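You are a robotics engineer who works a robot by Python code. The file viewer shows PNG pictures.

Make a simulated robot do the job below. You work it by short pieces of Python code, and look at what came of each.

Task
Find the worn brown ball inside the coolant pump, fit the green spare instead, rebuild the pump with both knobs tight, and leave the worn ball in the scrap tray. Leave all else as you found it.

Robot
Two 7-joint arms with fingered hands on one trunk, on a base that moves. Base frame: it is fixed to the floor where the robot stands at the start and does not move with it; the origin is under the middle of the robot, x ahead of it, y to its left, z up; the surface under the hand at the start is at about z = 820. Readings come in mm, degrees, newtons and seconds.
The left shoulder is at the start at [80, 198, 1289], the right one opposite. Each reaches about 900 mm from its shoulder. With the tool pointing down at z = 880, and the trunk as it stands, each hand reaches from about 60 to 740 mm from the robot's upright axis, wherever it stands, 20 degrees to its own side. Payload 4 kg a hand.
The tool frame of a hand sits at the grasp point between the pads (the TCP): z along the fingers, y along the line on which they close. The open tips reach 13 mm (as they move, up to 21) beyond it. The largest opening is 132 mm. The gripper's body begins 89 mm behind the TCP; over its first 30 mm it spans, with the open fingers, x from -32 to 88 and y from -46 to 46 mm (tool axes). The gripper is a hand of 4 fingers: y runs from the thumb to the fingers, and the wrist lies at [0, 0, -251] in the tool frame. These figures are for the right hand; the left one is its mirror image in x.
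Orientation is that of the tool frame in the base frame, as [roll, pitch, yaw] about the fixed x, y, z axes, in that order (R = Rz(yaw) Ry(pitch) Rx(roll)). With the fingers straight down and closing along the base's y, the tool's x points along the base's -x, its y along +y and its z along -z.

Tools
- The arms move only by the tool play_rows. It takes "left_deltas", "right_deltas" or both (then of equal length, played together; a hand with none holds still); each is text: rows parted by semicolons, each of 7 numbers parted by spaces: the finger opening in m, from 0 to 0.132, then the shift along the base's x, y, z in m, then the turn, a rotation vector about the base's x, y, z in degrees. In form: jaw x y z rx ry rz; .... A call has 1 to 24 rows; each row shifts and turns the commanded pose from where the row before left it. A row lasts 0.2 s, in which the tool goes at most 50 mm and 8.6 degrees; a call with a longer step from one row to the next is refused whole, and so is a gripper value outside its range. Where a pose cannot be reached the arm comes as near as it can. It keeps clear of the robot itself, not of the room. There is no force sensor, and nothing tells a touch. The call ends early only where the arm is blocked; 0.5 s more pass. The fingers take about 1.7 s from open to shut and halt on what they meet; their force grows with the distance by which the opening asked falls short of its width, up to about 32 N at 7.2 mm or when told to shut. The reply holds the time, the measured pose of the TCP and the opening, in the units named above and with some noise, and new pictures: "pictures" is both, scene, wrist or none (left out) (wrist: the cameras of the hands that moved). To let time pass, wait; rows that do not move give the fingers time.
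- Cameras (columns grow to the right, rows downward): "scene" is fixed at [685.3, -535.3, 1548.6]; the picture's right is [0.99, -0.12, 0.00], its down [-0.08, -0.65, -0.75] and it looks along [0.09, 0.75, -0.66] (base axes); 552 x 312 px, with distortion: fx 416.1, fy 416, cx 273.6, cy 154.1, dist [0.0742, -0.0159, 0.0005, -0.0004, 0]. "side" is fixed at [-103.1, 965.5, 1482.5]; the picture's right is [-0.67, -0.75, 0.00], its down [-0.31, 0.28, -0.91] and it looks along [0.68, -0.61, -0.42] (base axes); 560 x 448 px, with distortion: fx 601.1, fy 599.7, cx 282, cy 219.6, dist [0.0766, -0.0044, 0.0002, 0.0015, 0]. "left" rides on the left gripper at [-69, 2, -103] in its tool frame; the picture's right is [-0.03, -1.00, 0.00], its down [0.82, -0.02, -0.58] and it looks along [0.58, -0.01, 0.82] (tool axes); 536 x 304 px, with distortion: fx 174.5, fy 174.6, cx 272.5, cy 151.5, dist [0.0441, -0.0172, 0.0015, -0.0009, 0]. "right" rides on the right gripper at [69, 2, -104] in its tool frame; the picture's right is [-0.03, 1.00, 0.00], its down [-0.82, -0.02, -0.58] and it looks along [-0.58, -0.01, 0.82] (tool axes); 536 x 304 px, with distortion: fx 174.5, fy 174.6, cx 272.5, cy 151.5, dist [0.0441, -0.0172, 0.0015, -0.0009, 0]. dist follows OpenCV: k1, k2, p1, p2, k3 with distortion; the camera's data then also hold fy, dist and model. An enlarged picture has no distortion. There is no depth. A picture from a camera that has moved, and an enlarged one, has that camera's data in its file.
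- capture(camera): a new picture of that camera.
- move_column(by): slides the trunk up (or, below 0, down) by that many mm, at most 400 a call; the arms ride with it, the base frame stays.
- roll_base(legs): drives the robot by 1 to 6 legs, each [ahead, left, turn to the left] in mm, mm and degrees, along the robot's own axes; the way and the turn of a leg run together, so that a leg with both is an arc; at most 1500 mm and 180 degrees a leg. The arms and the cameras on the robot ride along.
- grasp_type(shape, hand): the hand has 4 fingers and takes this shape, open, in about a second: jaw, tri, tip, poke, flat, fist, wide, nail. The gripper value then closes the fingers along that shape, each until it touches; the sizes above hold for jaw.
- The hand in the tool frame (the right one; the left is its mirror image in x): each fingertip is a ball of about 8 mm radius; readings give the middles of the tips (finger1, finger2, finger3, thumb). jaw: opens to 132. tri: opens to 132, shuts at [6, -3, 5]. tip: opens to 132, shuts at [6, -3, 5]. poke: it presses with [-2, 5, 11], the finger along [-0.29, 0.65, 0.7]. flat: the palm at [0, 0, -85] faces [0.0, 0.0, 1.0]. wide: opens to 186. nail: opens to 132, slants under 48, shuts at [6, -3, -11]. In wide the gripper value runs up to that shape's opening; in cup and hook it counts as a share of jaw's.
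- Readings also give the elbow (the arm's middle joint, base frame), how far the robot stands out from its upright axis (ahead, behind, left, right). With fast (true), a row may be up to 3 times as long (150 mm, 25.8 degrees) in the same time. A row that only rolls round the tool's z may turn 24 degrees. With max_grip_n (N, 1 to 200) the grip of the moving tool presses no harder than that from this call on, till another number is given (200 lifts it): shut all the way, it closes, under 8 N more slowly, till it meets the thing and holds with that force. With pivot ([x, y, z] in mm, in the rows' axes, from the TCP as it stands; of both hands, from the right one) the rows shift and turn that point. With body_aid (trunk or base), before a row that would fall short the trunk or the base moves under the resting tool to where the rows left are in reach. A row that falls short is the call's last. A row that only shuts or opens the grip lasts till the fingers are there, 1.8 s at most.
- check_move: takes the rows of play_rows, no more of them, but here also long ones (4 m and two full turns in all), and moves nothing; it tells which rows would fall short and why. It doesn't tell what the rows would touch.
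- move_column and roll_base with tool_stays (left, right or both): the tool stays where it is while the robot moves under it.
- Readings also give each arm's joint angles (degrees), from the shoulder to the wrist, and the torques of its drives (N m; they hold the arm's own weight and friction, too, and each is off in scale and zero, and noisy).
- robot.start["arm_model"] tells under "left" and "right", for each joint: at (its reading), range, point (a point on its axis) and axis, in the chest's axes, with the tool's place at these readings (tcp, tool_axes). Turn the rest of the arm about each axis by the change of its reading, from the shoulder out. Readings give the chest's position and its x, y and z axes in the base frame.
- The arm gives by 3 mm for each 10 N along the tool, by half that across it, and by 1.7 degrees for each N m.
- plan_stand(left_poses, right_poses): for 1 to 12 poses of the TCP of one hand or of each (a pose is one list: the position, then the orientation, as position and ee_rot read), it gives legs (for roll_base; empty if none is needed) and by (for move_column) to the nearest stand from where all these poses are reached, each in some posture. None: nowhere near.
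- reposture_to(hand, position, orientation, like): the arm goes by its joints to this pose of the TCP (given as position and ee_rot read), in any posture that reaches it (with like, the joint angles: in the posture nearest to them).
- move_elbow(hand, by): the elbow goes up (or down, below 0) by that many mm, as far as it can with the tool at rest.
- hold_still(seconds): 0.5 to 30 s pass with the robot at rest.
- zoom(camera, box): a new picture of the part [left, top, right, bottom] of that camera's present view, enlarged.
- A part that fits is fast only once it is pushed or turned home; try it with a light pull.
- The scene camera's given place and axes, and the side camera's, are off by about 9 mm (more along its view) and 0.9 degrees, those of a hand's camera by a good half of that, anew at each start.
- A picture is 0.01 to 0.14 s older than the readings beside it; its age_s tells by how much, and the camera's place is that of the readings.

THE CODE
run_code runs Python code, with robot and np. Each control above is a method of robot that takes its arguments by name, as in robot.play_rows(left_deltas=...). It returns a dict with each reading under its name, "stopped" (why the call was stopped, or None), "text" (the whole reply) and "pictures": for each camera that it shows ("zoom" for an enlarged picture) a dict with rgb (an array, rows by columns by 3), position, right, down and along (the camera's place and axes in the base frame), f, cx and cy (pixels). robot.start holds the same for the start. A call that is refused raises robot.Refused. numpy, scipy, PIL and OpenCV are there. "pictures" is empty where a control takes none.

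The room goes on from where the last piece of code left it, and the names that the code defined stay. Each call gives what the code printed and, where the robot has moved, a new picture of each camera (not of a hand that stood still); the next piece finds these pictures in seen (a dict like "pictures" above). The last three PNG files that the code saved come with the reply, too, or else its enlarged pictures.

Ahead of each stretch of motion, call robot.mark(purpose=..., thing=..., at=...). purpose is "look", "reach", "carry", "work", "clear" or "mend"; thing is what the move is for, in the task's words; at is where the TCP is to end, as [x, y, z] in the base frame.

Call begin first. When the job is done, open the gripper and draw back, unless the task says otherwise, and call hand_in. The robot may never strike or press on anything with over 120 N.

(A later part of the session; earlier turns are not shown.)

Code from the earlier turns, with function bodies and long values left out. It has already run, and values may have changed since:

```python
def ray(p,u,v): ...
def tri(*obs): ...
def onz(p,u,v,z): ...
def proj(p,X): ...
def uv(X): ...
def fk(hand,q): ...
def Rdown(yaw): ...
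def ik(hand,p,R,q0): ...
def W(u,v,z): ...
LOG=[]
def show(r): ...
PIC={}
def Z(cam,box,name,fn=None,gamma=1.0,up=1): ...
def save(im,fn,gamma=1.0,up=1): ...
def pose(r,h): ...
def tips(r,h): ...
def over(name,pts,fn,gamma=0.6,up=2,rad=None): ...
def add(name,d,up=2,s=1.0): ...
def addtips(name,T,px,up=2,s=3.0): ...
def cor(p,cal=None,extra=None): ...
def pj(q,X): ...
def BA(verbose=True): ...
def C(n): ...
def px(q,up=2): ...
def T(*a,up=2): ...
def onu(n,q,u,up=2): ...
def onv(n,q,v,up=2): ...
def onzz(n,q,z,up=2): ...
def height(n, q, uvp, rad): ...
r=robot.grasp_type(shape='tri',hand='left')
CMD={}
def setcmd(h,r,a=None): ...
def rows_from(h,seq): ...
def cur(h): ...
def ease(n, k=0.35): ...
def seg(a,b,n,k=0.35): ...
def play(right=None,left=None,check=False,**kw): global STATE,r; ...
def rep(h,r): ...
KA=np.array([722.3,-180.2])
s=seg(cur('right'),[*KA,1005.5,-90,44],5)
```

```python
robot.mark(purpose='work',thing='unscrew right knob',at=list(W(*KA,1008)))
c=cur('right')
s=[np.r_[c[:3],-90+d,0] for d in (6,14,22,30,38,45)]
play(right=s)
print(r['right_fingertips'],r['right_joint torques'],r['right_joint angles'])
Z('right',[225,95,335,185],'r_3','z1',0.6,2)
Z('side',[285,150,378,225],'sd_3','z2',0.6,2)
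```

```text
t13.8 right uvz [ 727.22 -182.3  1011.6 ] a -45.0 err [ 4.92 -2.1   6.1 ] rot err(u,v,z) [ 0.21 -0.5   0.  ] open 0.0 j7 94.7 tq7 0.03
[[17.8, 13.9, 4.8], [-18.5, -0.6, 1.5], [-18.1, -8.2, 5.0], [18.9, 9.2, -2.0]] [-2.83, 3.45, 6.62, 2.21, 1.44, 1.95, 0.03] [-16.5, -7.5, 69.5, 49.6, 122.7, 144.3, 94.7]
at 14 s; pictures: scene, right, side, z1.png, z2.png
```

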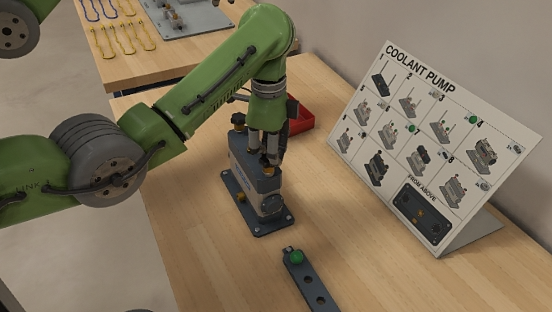

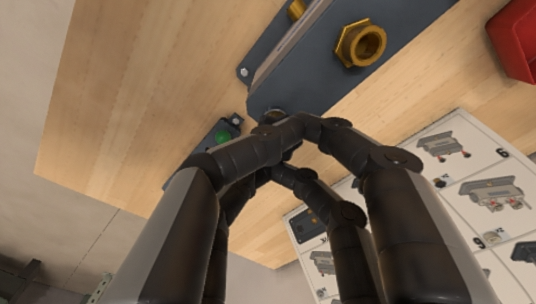

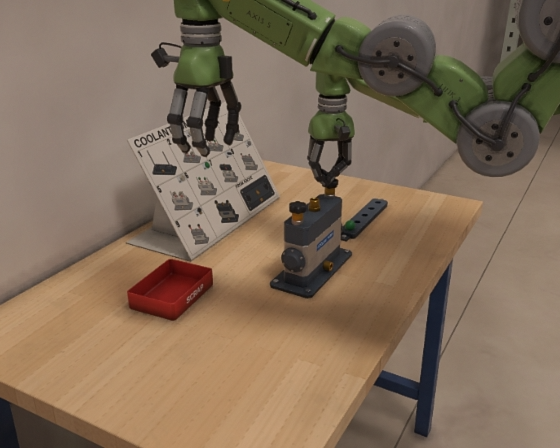

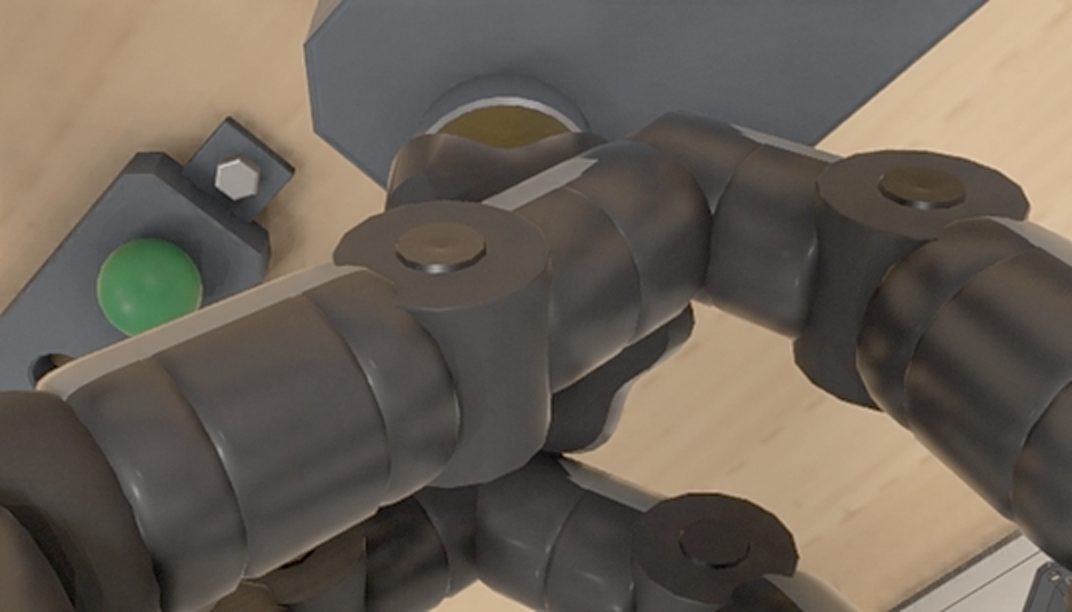

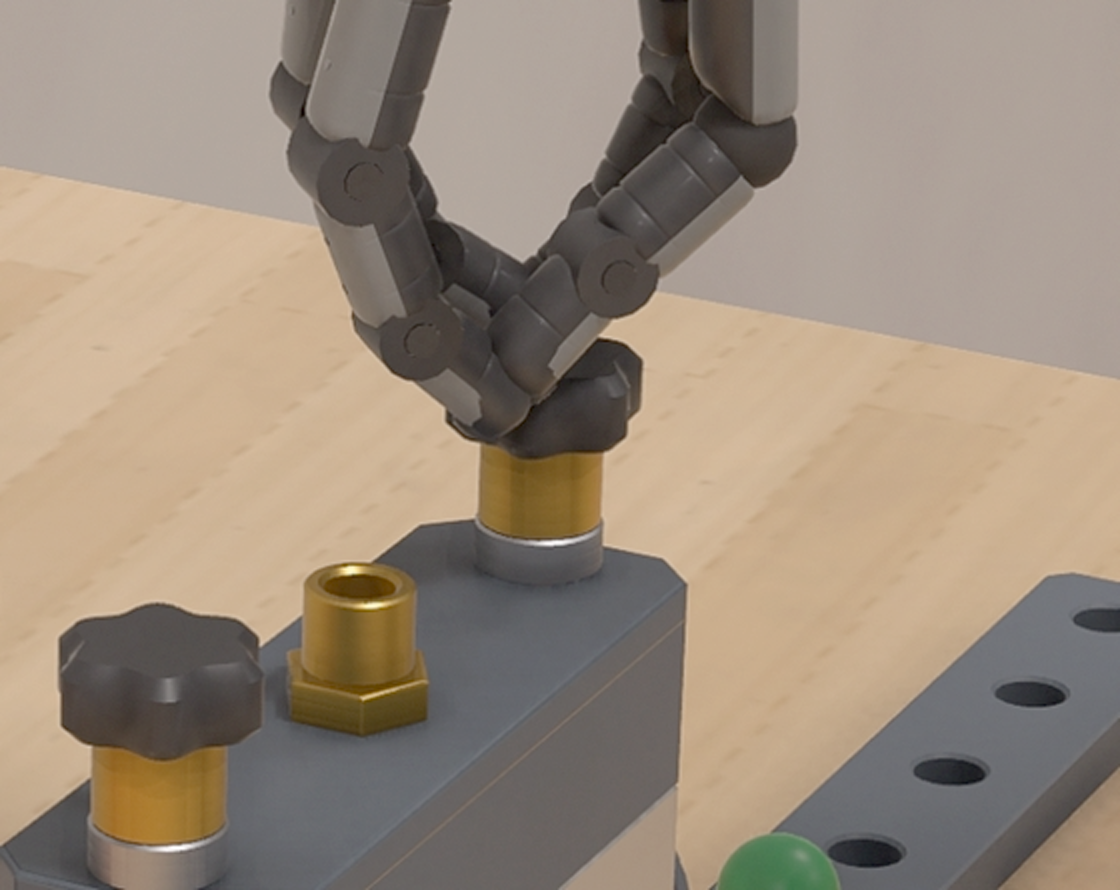

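```python
for l in LOG: print(l[2]['right_joint torques'],l[2]['right_joint angles'],l[2]['chest position'],l[2]['chest axes'][0])
robot.mark(purpose='mend',thing='right knob: grip anew, lower',at=list(W(*KA,1003.5)))
c=cur('right')
s=[np.r_[c[:4],44],np.r_[c[:2],1004.2,c[3],44],np.r_[c[:2],1003,c[3],44]]
play(right=s)
print(r['right_fingertips'],r['right_joint torques'],r['right_joint angles'],r['chest position'])
Z('right',[225,95,335,185],'r_4','z1',0.6,2)
Z('side',[285,150,378,225],'sd_4','z2',0.6,2)
```

```text
[-0.38, 10.33, 11.78, 6.1, 0.04, -0.07, 0.07] [-16.7, -5.3, 71.8, 51.9, 104.8, 165.1, 121.8] [246.6, -30.3, 1387.1] [0.9424, 0.3346, -0.0026]
[-0.43, 9.44, 11.94, 5.82, -0.07, 0.13, 0.05] [-16.6, -4.5, 61.8, 57.7, 115.3, 153.6, 132.2] [245.6, -30.3, 1391.8] [0.9423, 0.3347, -0.003]
[-2.83, 3.45, 6.62, 2.21, 1.44, 1.95, 0.03] [-16.5, -7.5, 69.5, 49.6, 122.7, 144.3, 94.7] [247.9, -31.4, 1400.1] [0.9424, 0.3344, -0.0031]
t15.9 right uvz [ 723.41 -181.07 1004.1 ] a -45.0 err [ 1.11 -0.87  1.1 ] rot err(u,v,z) [0.07 0.07 0.1 ] open 43.9 j7 95.3 tq7 0.04
[[17.8, 31.3, 5.4], [-17.3, 30.2, 5.2], [-18.5, -29.2, 5.2], [17.2, -30.6, 5.8]] [0.1, 9.79, 11.92, 6.58, 0.08, -0.09, 0.04] [-16.5, -7.7, 68.4, 50.1, 123.5, 143.6, 95.3] [246.6, -30.8, 1400.0]
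at 16 s; pictures: scene, right, side, z1.png, z2.png
```

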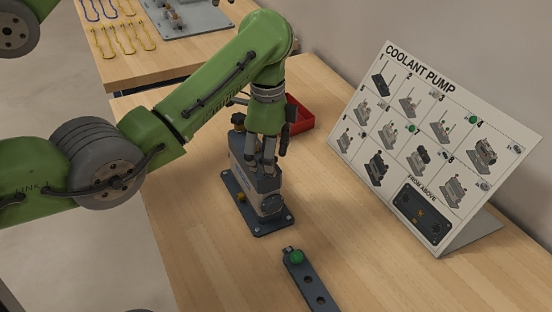

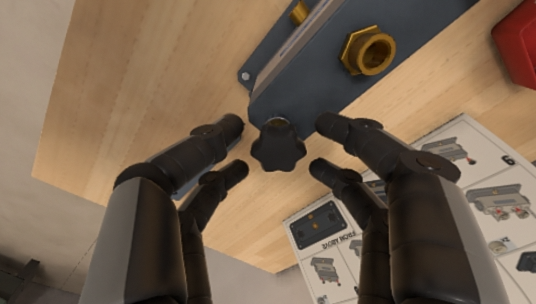

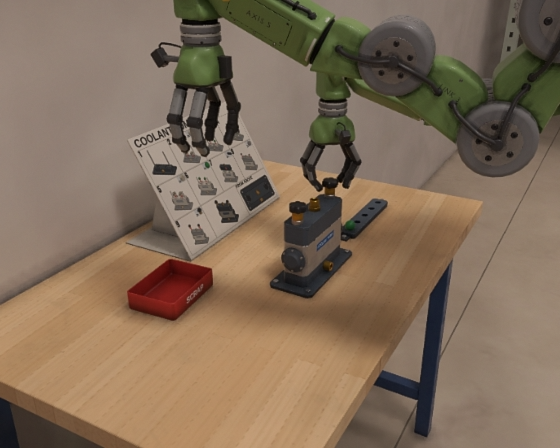

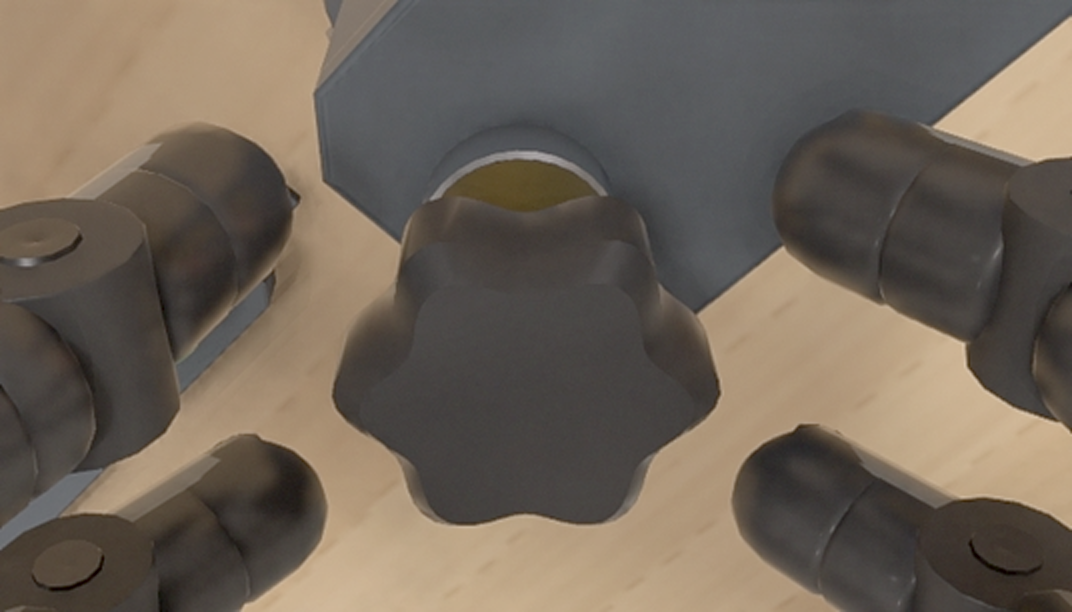

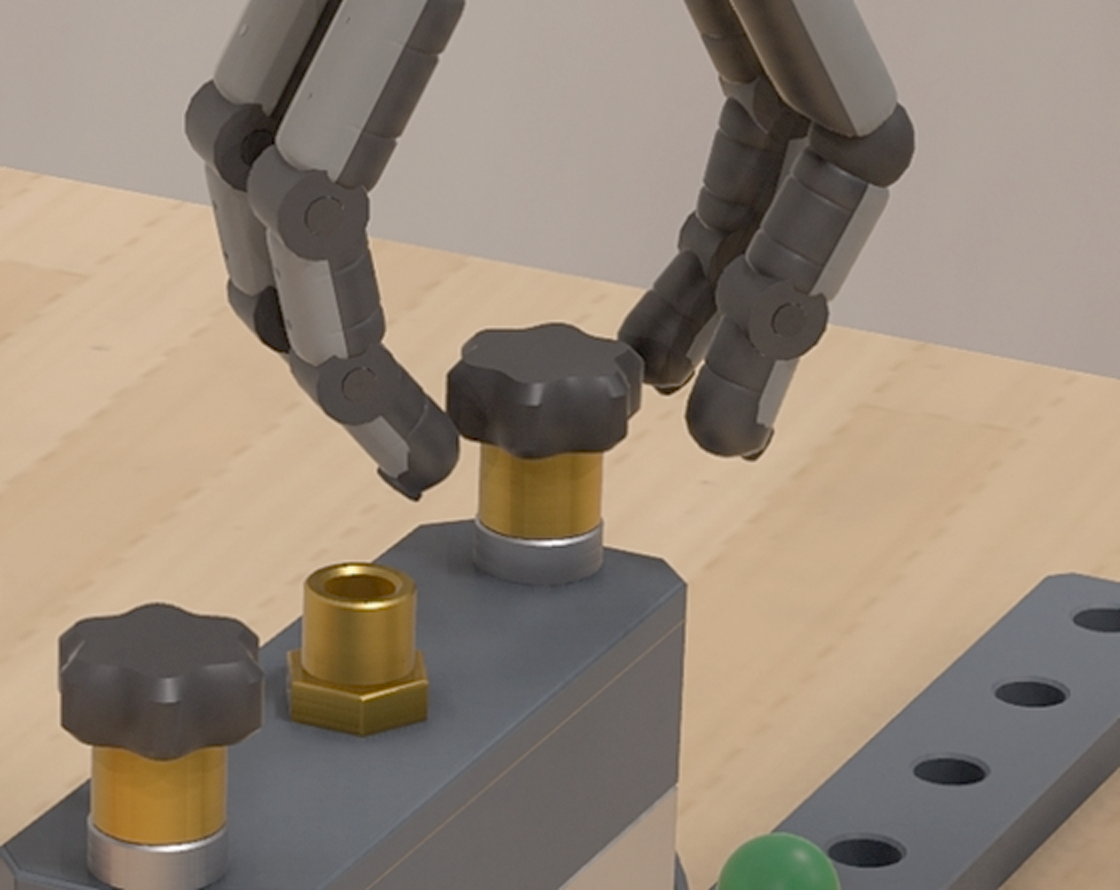

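```python
add('r_4',dict(kA=(526,409)),s=2)
addtips('r_4',tips(r,'right'),[(872,200),(812,500),(250,510),(195,218)],s=4)
BA()
print(onzz('r_4',(526,409),1008.2), onzz('r_2',(527,407),1007.9))
print(onu('sd_1',(604,533),722.3),onu('sd_4',(545,352),722.3))
def intool(X,r,h='right'):
    p,R=pose(r,h);return R.T@(X-p)
print(intool(W(*onzz('r_4',(526,409),1008.2)),r))
```

```text
scene [-4.67 -3.52 -2.29 -0.39  0.13  0.3 ]
side [-1.88 -4.19  0.48 -0.56  0.15 -0.13]
right [-3.29 -4.84  6.27 -0.09 -0.21 -0.06]
left [-4.42 -0.31  6.08 -0.24 -0.52 -0.33]
BL [720.98 244.94 832.19] uv [761.41  -7.12 832.19] sd [0.83 0.72 0.85]
BR [785.07  59.04 832.15] uv [ 760.46 -203.75  832.15] sd [0.71 0.66 0.86]
FL [649.28 219.97 832.11] uv [685.49  -6.99 832.11] sd [0.78 0.72 0.84]
FR [712.87  34.76 832.07] uv [ 684.29 -202.81  832.07] sd [0.68 0.68 0.84]
ball [783.43 -53.41 843.73] uv [ 721.75 -309.34  843.73] sd [0.63 0.62 0.81]
h1 [799.01 -99.09 833.32] uv [ 721.35 -357.61  833.32] sd [0.67 0.69 0.85]
h2 [ 814.37 -144.5   833.25] uv [ 720.84 -405.54  833.25] sd [0.73 0.76 0.87]
h3 [ 829.95 -189.51  833.33] uv [ 720.68 -453.17  833.33] sd [0.86 0.94 0.89]
h4 [ 845.15 -234.96  833.27] uv [ 720.   -501.09  833.27] sd [0.99 1.1  0.9 ]
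kA [ 741.68   68.26 1007.39] uv [ 722.56 -180.71 1007.39] sd [0.47 0.48 0.73]
kB [ 693.27  211.43 1007.39] uv [ 724.19  -29.59 1007.39] sd [2.   1.87 0.88]
out [717.09 139.77 989.7 ] uv [ 722.99 -105.09  989.7 ] sd [0.47 0.46 0.58]
rb [772.82 -21.83 828.9 ] uv [ 722.17 -276.03  828.9 ] sd [0.68 0.64 0.88]
  res r_1b [ 699.37   74.05 1041.13] [-2.84  0.22]
  res r_4 [746.48  33.86 998.87] [ 2.68 -0.52]
  res r_4 [713.75  48.19 998.33] [1.94 0.24]
cost 33.853060839905226 75
[ 722.01 -181.63 1008.2 ] [ 722.26 -180.39 1007.9 ]
[ 722.3  -179.86 1007.77] [ 722.3  -179.99 1008.38]
[ 0.6  -1.38 -4.1 ]
at 16 s; pictures: none, as the robot has not moved
```

```python
CMD['right']['p']=uv(np.array(r['right_position']))
KA=np.array([722.4,-180.6])
s=[np.r_[KA,1004.2,-45,30],np.r_[KA,1004.2,-45,0]]
play(right=s,max_grip_n=15)
print(r['right_fingertips'],r['right_joint torques'])
robot.mark(purpose='work',thing='unscrew right knob',at=list(W(*KA,1006)))
c=cur('right')
s=[np.r_[KA,c[2]+3*d/360,-45+d,0] for d in (10,28,48,68,88,108,120)]
try: play(right=s)
except robot.Refused as e: print('refused',e)
print(r['right_fingertips'],r['right_joint torques'],r['right_joint angles'],r['chest position'])
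Z('right',[225,95,335,185],'r_5','z1',0.6,2)
Z('side',[285,150,378,225],'sd_5','z2',0.6,2)
```

```text
t17.4 right uvz [ 721.05 -180.25 1003.5 ] a -45.0 err [-1.35  0.35 -0.7 ] rot err(u,v,z) [0.07 0.21 0.1 ] open 16.0 j7 95.4 tq7 0.08
[[17.4, 15.8, 4.8], [-18.2, 18.6, 4.7], [-18.2, -16.8, 5.0], [18.9, -14.2, 5.5]] [-0.01, 10.77, 12.71, 7.02, 0.04, -0.34, 0.08]
t19.4 right uvz [ 721.84 -180.42 1001.9 ] a 75.0 err [-0.56  0.18 -3.3 ] rot err(u,v,z) [-0.19  0.05  0.1 ] open 3.9 j7 -15.5 tq7 -0.04
[[18.4, 6.2, 3.4], [-18.6, 5.9, 3.0], [-18.0, -7.8, 4.4], [20.7, -3.1, 3.3]] [0.13, 13.61, 16.27, 8.88, 0.01, -0.08, -0.04] [-16.8, -12.8, 83.0, 33.9, 132.2, 130.9, -15.5] [248.3, -30.9, 1403.2]
at 19 s; pictures: scene, right, side, z1.png, z2.png
```

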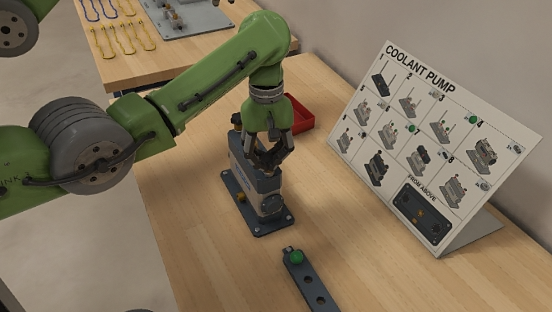

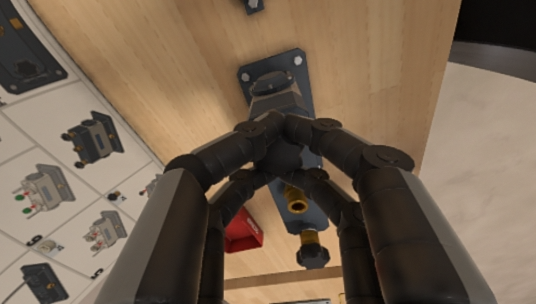

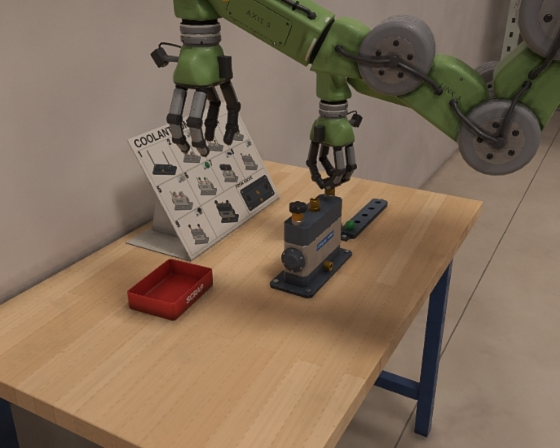

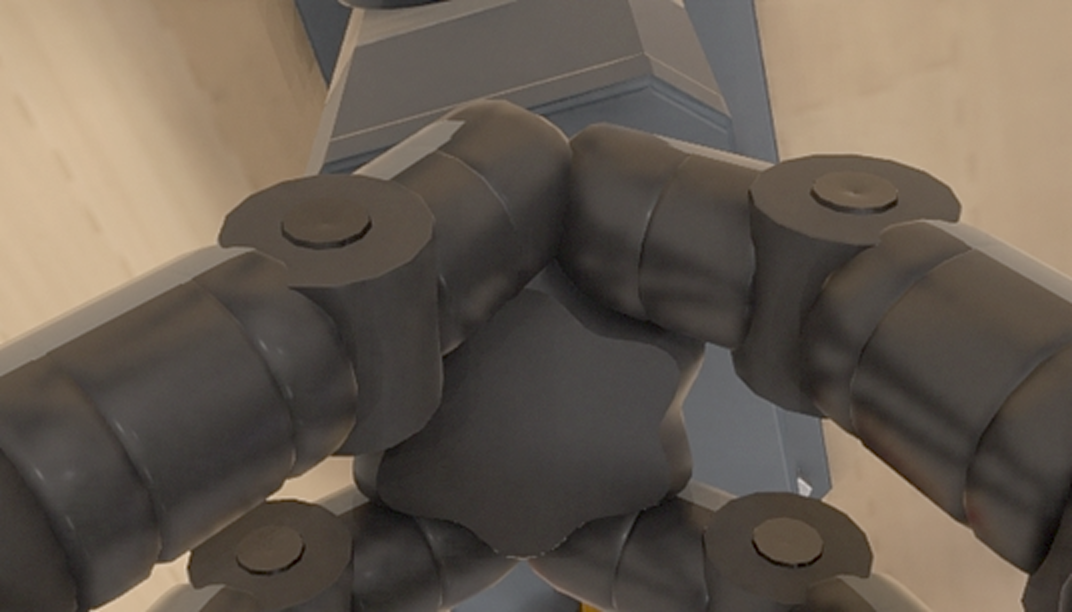

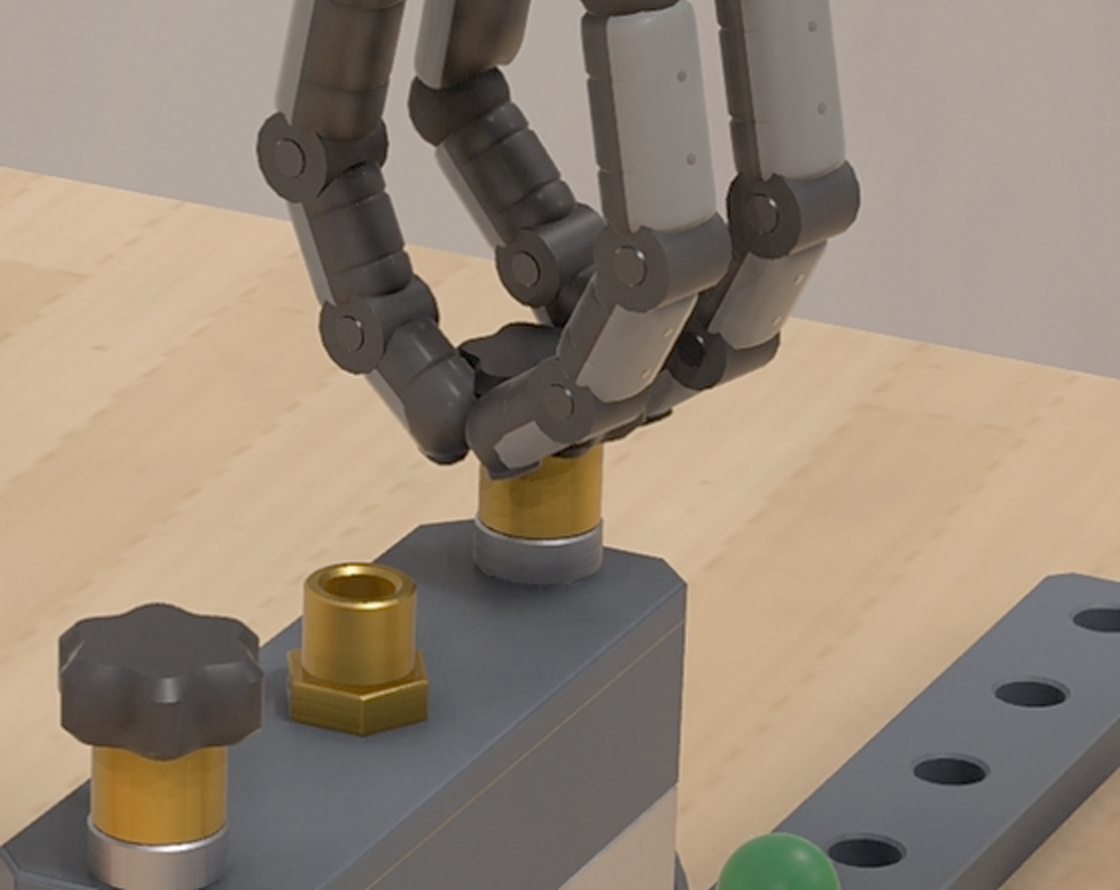

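```python
robot.mark(purpose='work',thing='unscrew right knob: wind the wrist back',at=list(W(*KA,1005.5)))
c=cur('right')
s=[np.r_[c[:4],36]]+seg(np.r_[c[:4],36],np.r_[KA,1005.5,-95,36],10,0.2)
print([round(x[3]) for x in s])
play(right=s,max_grip_n=200)
print(r['right_fingertips'],r['right_joint torques'],r['right_joint angles'],r['chest position'])
Z('right',[225,95,335,185],'r_6','z1',0.6,2)
Z('side',[285,150,378,225],'sd_6')
def strip(names,box,fn,up=4,gamma=0.6):
    ims=[PIC[n]['rgb'][box[1]:box[3],box[0]:box[2]] for n in names]
    save(np.concatenate(ims,1),fn,gamma,up)
strip(['sd_4','sd_5','sd_6'],[215,150,330,300],'z2')
```

```text
[75, 67, 49, 30, 10, -10, -30, -50, -69, -87, -95]
t23.1 right uvz [ 721.75 -180.07 1005.1 ] a -95.0 err [-0.65  0.53 -0.4 ] rot err(u,v,z) [ 0.41  0.06 -0.1 ] open 36.5 j7 138.4 tq7 0.01
[[18.0, 25.6, 4.7], [-18.1, 26.1, 5.3], [-17.4, -26.2, 5.5], [18.3, -26.1, 4.5]] [-0.05, 10.66, 11.79, 5.81, 0.04, -0.03, 0.01] [-16.6, -2.5, 53.9, 63.3, 116.3, 152.6, 138.4] [246.1, -31.1, 1407.9]
at 23 s; pictures: scene, right, side, z1.png, z2.png
```

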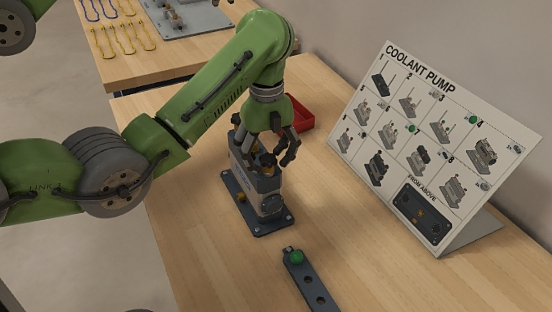

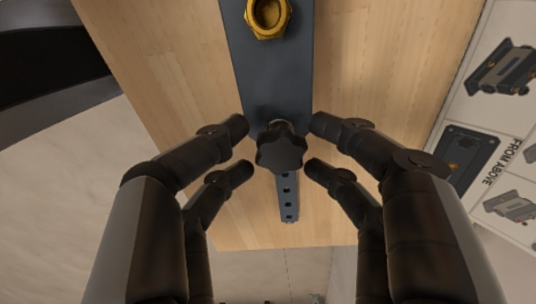

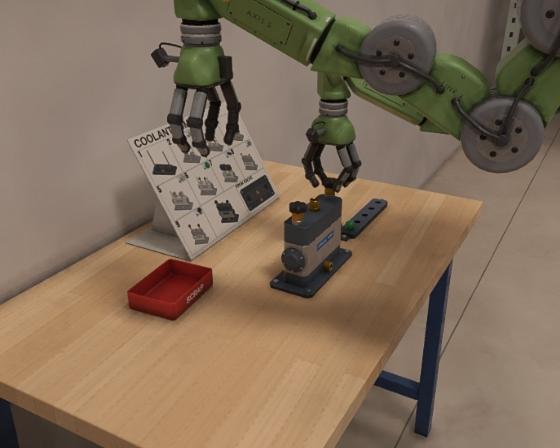

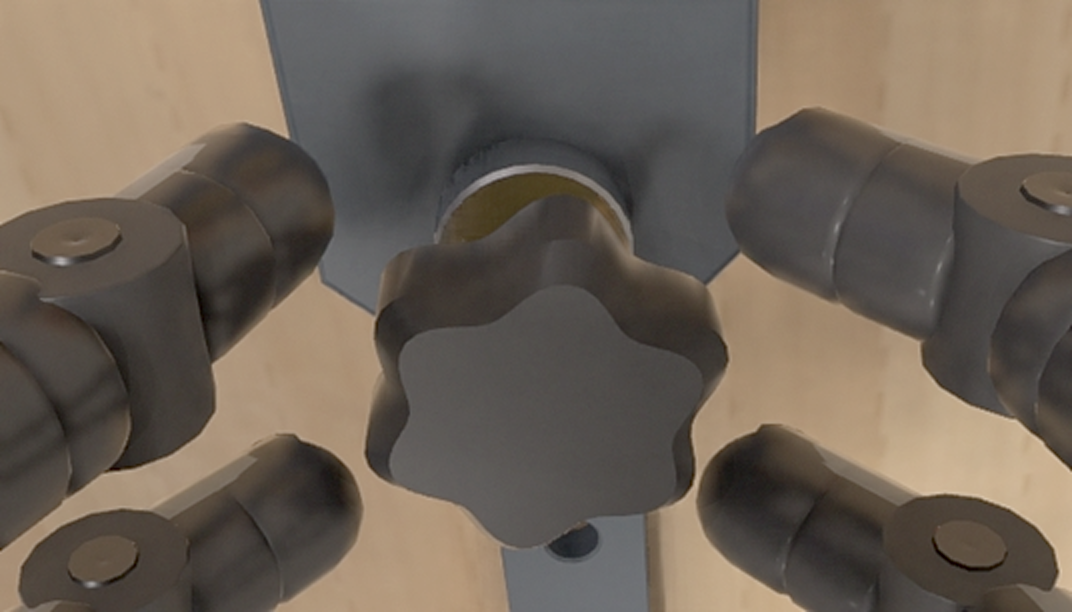

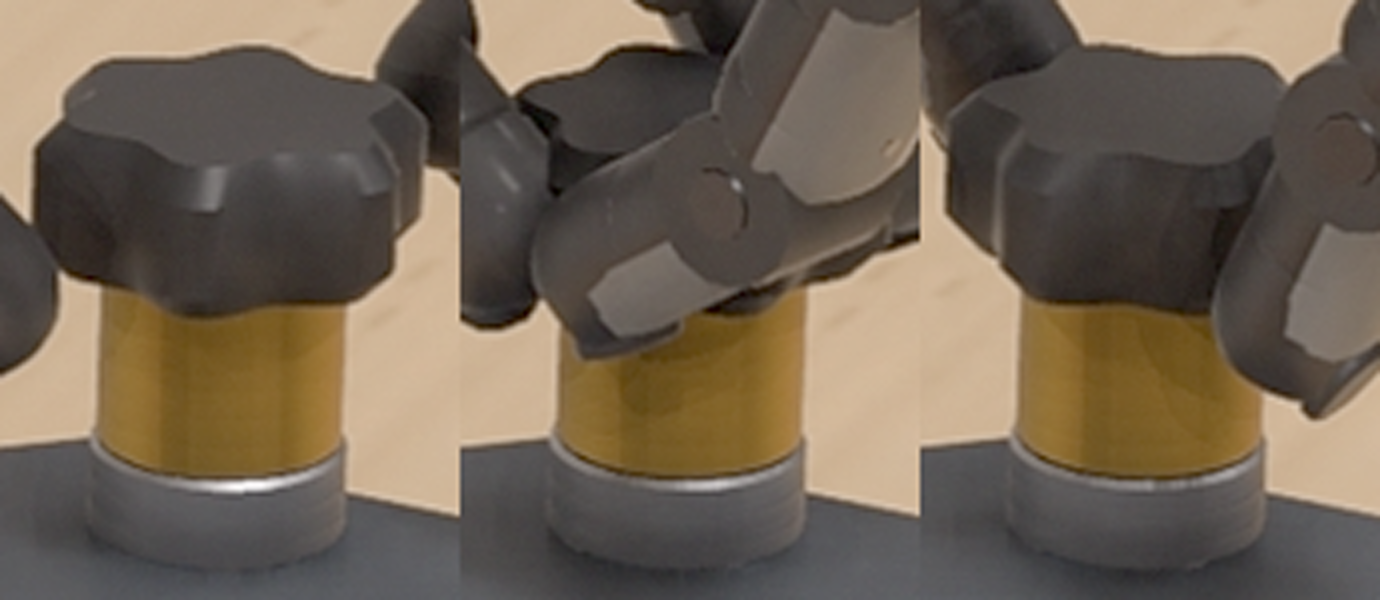

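```python
print(onzz('r_6',(546,415),1008.0))
KA=np.array([722.6,-180.6])
robot.mark(purpose='work',thing='unscrew right knob',at=list(W(*KA,1006)))
z=1005.8
s=[np.r_[KA+[.5,0],z,-95,24],np.r_[KA+[.5,0],z,-95,11]]+[np.r_[KA+[.5,0],z,-95+d,11] for d in (8,24,40)]
play(right=s)
print(r['right_fingertips'],r['right_joint torques'],r['right_joint angles'],r['chest position'])
Z('right',[225,95,335,185],'r_7','z1',0.6,2)
Z('side',[285,150,378,225],'sd_7')
strip(['sd_4','sd_6','sd_7'],[215,150,330,300],'z2')
```

```text
[ 723.01 -180.38 1008.  ]
t25.4 right uvz [ 723.37 -179.68 1003.6 ] a -55.0 err [ 0.27  0.92 -2.2 ] rot err(u,v,z) [-0.53 -0.12 -0.1 ] open 21.0 j7 102.9 tq7 -0.02
[[18.2, 10.7, 2.1], [-17.1, 14.9, 2.6], [-18.1, -13.7, 2.2], [19.9, -9.2, 0.8]] [-0.22, 12.15, 14.59, 7.72, 0.02, 0.26, -0.02] [-17.0, -5.2, 60.1, 57.5, 120.2, 147.1, 102.9] [247.7, -31.6, 1408.2]
at 25 s; pictures: scene, right, side, z1.png, z2.png
```

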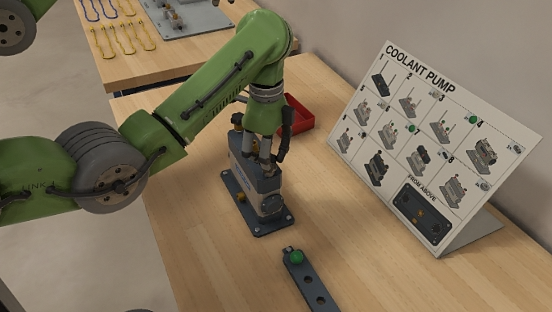

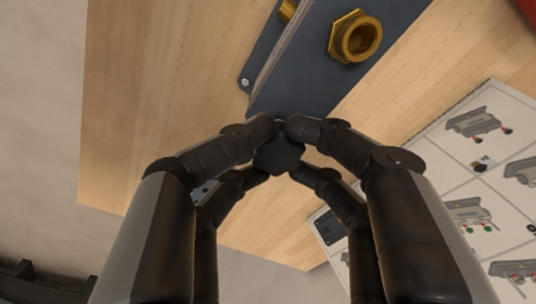

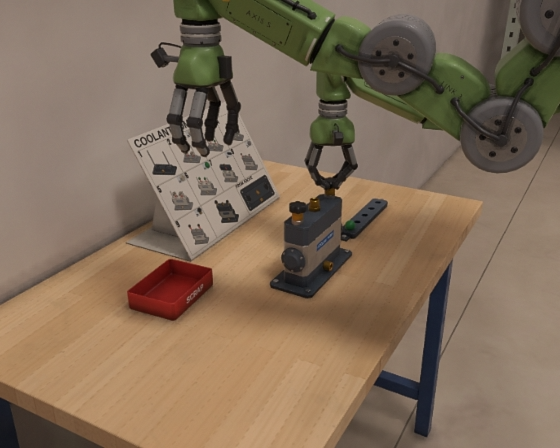

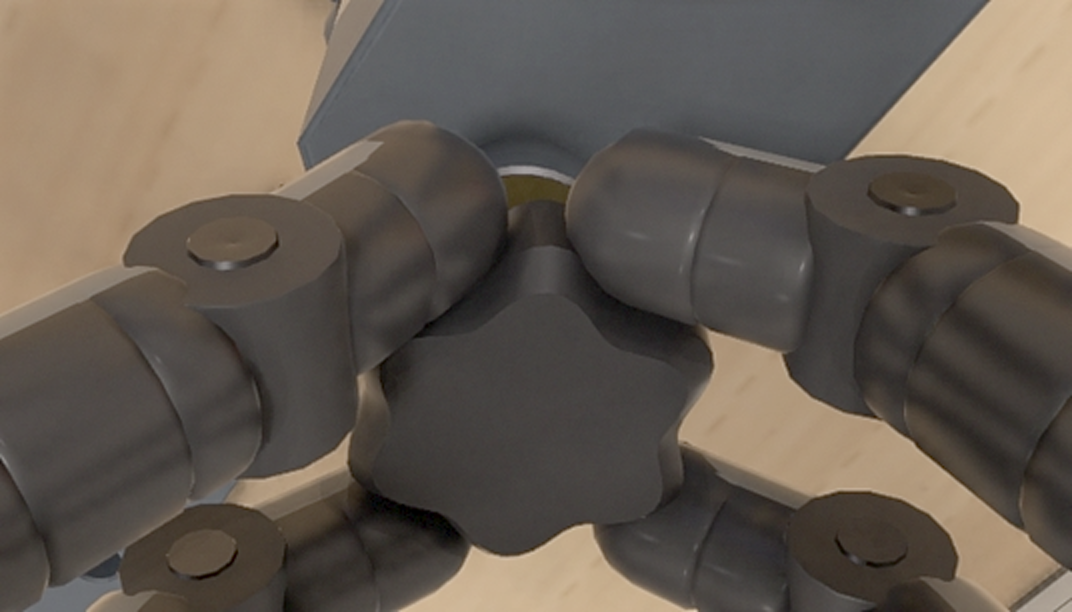

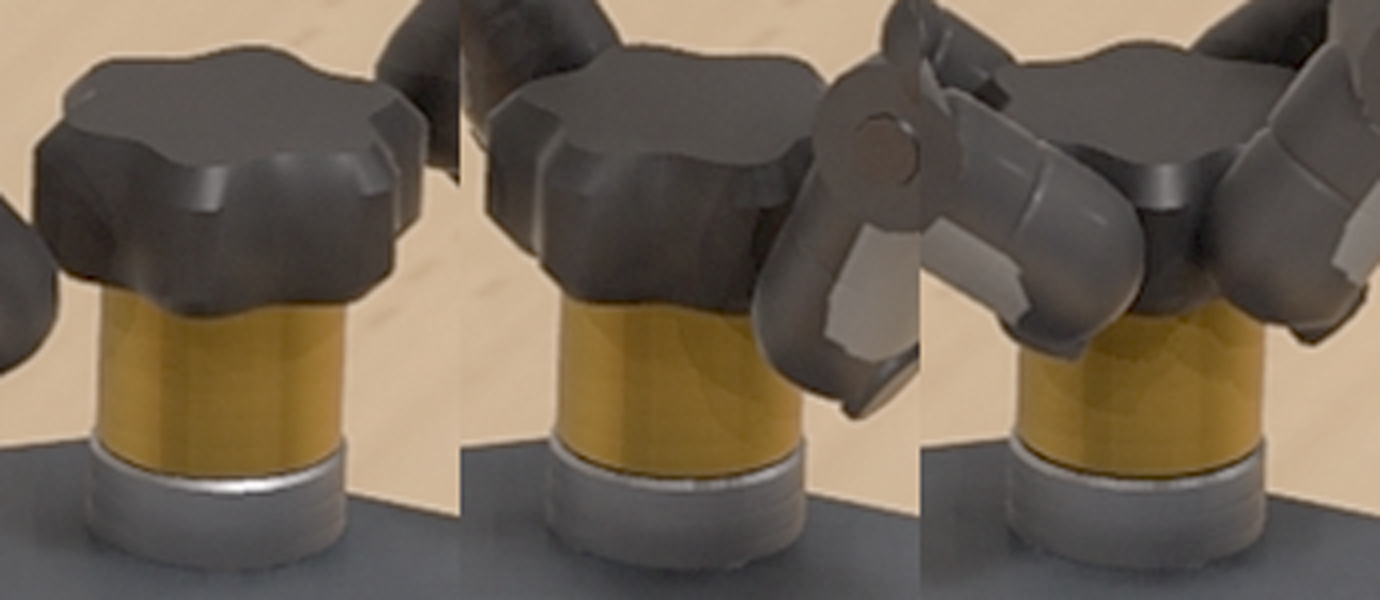

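```python
c=cur('right')
s=[np.r_[KA+[.2,-.3],c[2]+1.2*d/360,-55+d,11] for d in (10,30,52,74,96,118,130)]
play(right=s)
print(r['right_fingertips'],r['right_joint torques'],r['right_joint angles'],r['chest position'])
Z('right',[225,95,335,185],'r_8','z1',0.6,2)
Z('side',[285,150,378,225],'sd_8')
strip(['sd_4','sd_7','sd_8'],[215,150,330,300],'z2')
```

```text
t27.3 right uvz [ 721.16 -181.13 1003.8 ] a 75.0 err [-1.64 -0.23 -2.43] rot err(u,v,z) [-0.03 -0.1   0.3 ] open 20.6 j7 -15.9 tq7 0.01
[[18.2, 10.7, 2.1], [-18.1, 14.1, 2.9], [-18.1, -13.7, 2.2], [19.9, -9.2, 0.8]] [-1.5, 14.97, 16.39, 9.4, 0.44, -0.27, 0.01] [-16.9, -11.9, 77.8, 38.5, 131.8, 131.5, -15.9] [247.7, -32.2, 1414.8]
at 27 s; pictures: scene, right, side, z1.png, z2.png
```

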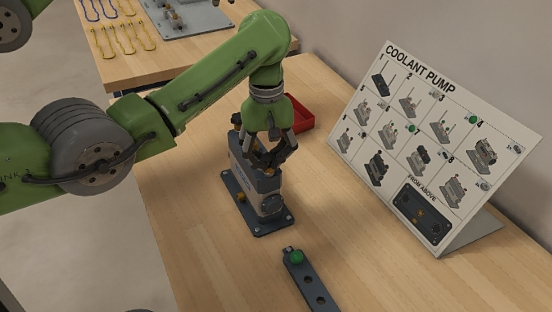

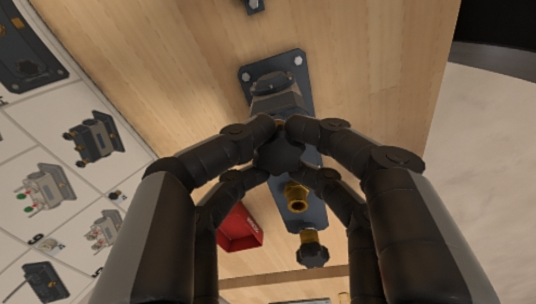

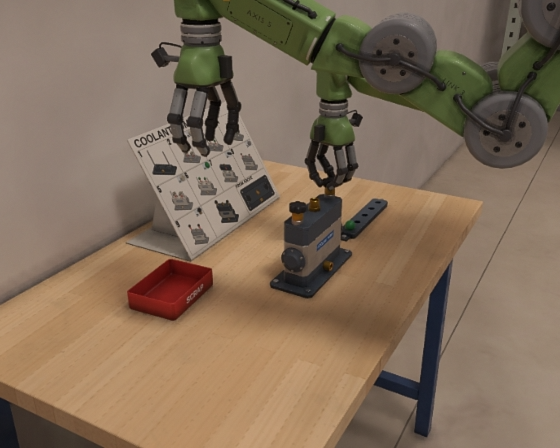

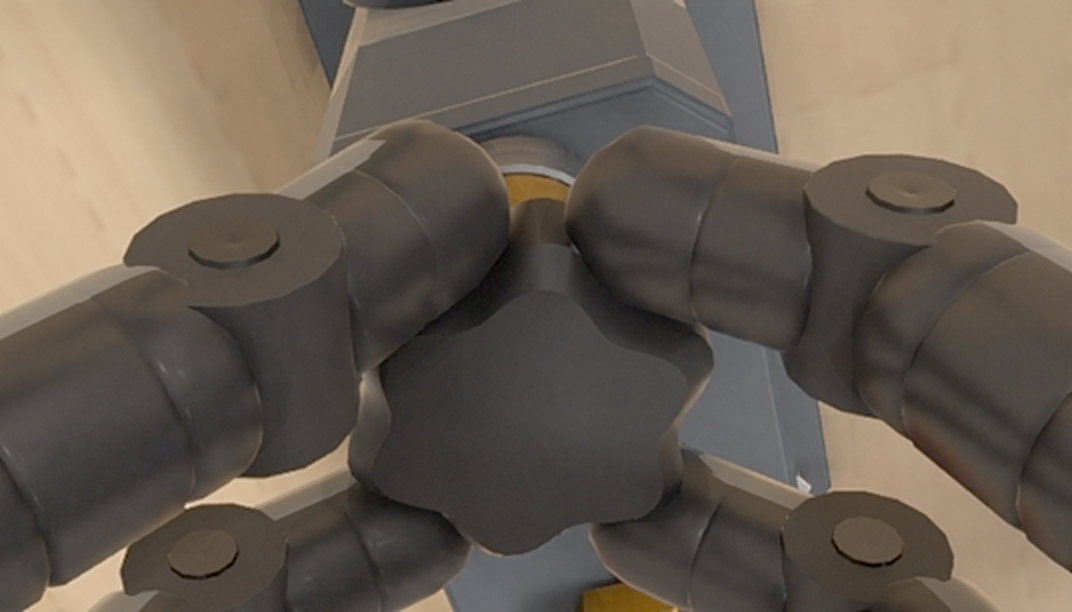

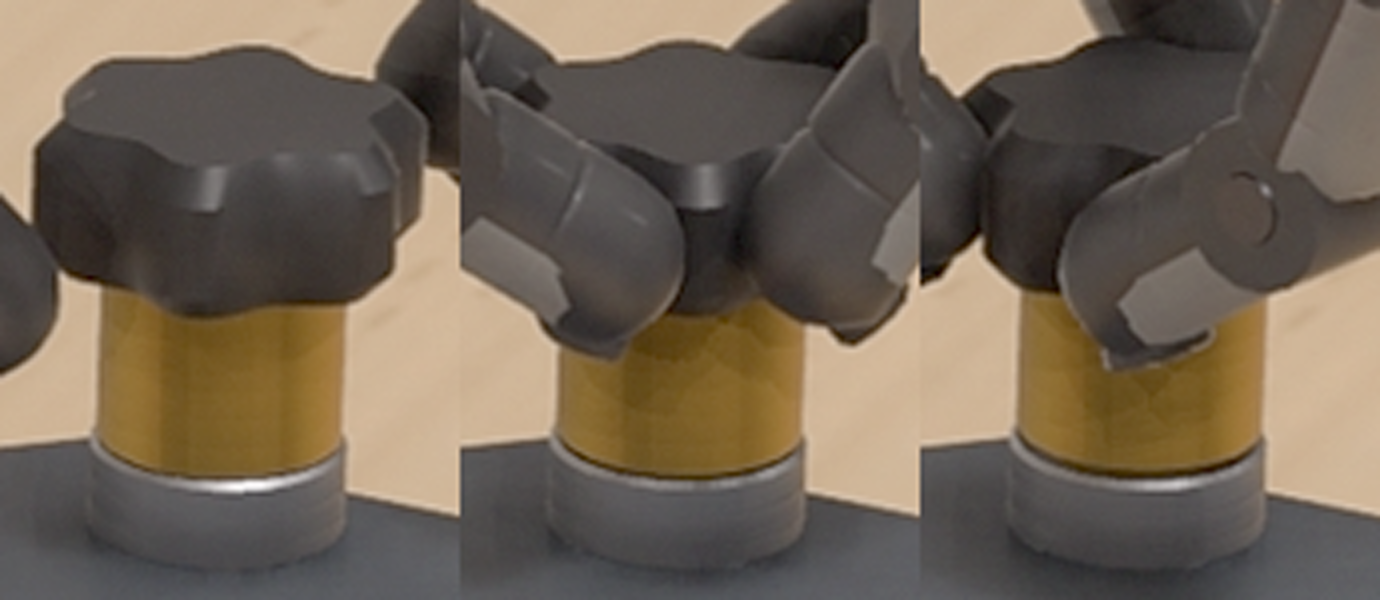

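```python
c=cur('right')
s=[np.r_[KA+[.2,-.3],c[2]+1.3*d/360,75+d,11] for d in (10,32,54,76,98,120,135)]
play(right=s)
print(r['right_fingertips'],r['right_joint torques'],r['right_joint angles'],r['chest position'])
Z('right',[225,95,335,185],'r_9','z1',0.6,2)
Z('side',[285,150,378,225],'sd_9')
strip(['sd_4','sd_8','sd_9'],[215,150,330,300],'z2')
```

```text
t29.1 right uvz [ 724.03 -181.71 1004.3 ] a 210.0 err [ 1.23 -0.81 -2.42] rot err(u,v,z) [-0.29  0.3   0.2 ] open 20.6 j7 -147.7 tq7 0.02
[[18.2, 10.7, 2.1], [-18.1, 14.1, 2.9], [-18.1, -13.7, 2.2], [19.7, -8.9, 0.7]] [-1.04, 11.52, 15.58, 8.43, 0.62, 0.48, 0.02] [-16.7, -13.2, 88.4, 25.8, 135.2, 126.2, -147.7] [248.2, -30.4, 1406.3]
at 29 s; pictures: scene, right, side, z1.png, z2.png
```

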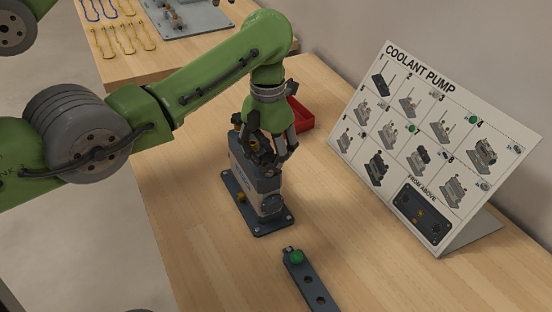

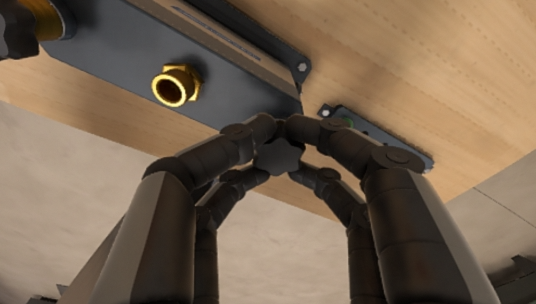

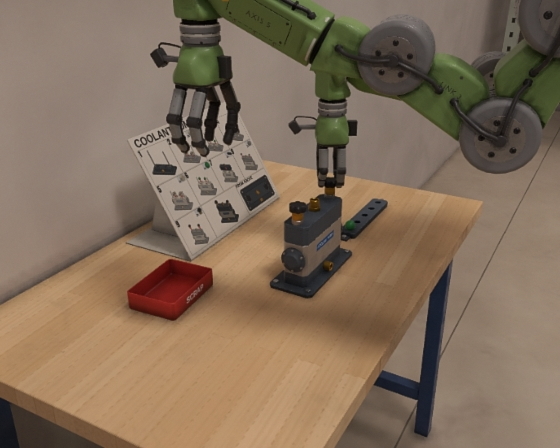

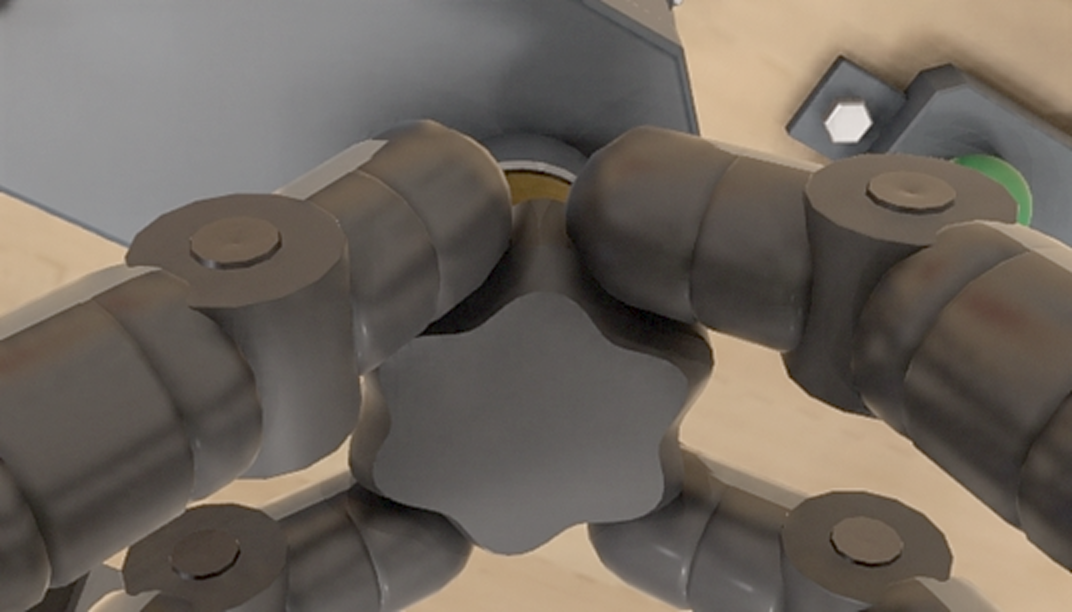

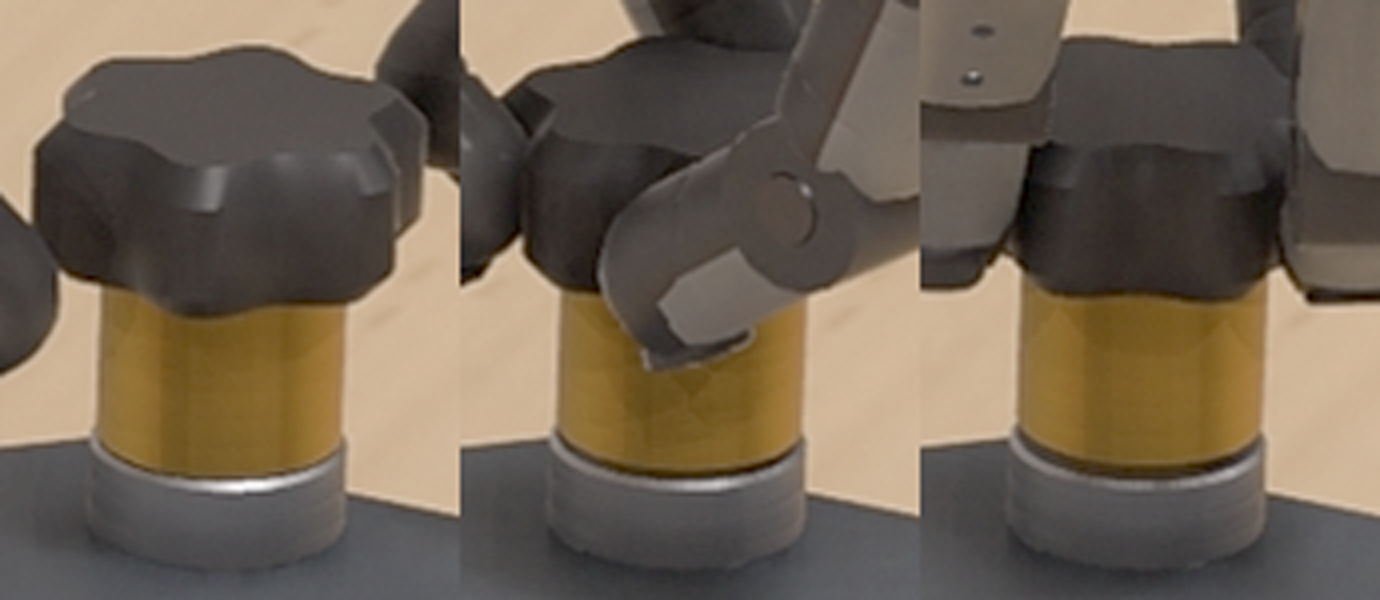

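```python
KA=np.array([722.7,-181.0])
def ecc(a,e=1.3): return e*np.array([np.cos(np.radians(a+117)),np.sin(np.radians(a+117))])
def angs(a0,a1,vmax=23.5):
    n=int(np.ceil(abs(a1-a0)/vmax+1.0));w=np.ones(n);w[0]=w[-1]=.5
    return a0+(a1-a0)*np.cumsum(w)/w.sum()
def windback(K,z,a1,o=34):
    c=cur('right');s=[np.r_[c[:4],o]];A=angs(c[3],a1)
    for i,a in enumerate(A):
        t=(i+1)/len(A);s.append(np.r_[c[:2]*(1-t)+K*t,c[2]*(1-t)+z*t,a,o if i<len(A)-1 else 28])
    return s
def turn(K,z0,a0,a1,o=11,pitch=1.25):
    return [np.r_[K+ecc(a),z0+pitch*(a-a0)/360,a,o] for a in angs(a0,a1)]
def gap(n,box=[285,150,378,225]):
    Z('side',box,n)
rise=1.3
def stroke(K,zg,a0,a1,name):
    s=windback(K,zg,a0);s.append(np.r_[s[-1][:4],11]);play(right=s)
    print('   tips',r['right_fingertips'])
    play(right=turn(K,zg,a0,a1))
    print('   tips',r['right_fingertips'],r['right_joint torques'])
    gap(name)
try:
    stroke(KA,1005.4+rise,-90,210,'sd_10');rise+=1.04
except robot.Refused as e: print(e)
Z('right',[225,95,335,185],'r_10','z1',0.6,2)
strip(['sd_4','sd_9','sd_10'],[215,150,330,300],'z2')
```

```text
t34.2 right uvz [ 722.4  -178.81 1006.7 ] a -90.0 err [-0.3   2.19  0.  ] rot err(u,v,z) [-0.1  0.3  0.1] open 17.3 j7 132.4 tq7 0.03
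   tips [[17.7, 11.6, 2.4], [-18.0, 16.2, 4.1], [-18.1, -15.0, 1.8], [18.8, -10.6, 3.1]]
t37.6 right uvz [ 724.33 -180.55 1007.9 ] a 210.0 err [0.54 1.16 0.16] rot err(u,v,z) [0.3  0.29 0.4 ] open 17.2 j7 -149.5 tq7 -0.03
   tips [[18.1, 10.3, 3.0], [-18.6, 14.6, 3.1], [-18.1, -15.0, 1.8], [19.9, -8.2, 2.3]] [-0.85, 10.59, 14.2, 7.51, 0.62, 0.69, -0.03]
at 38 s; pictures: scene, right, side, z1.png, z2.png
```

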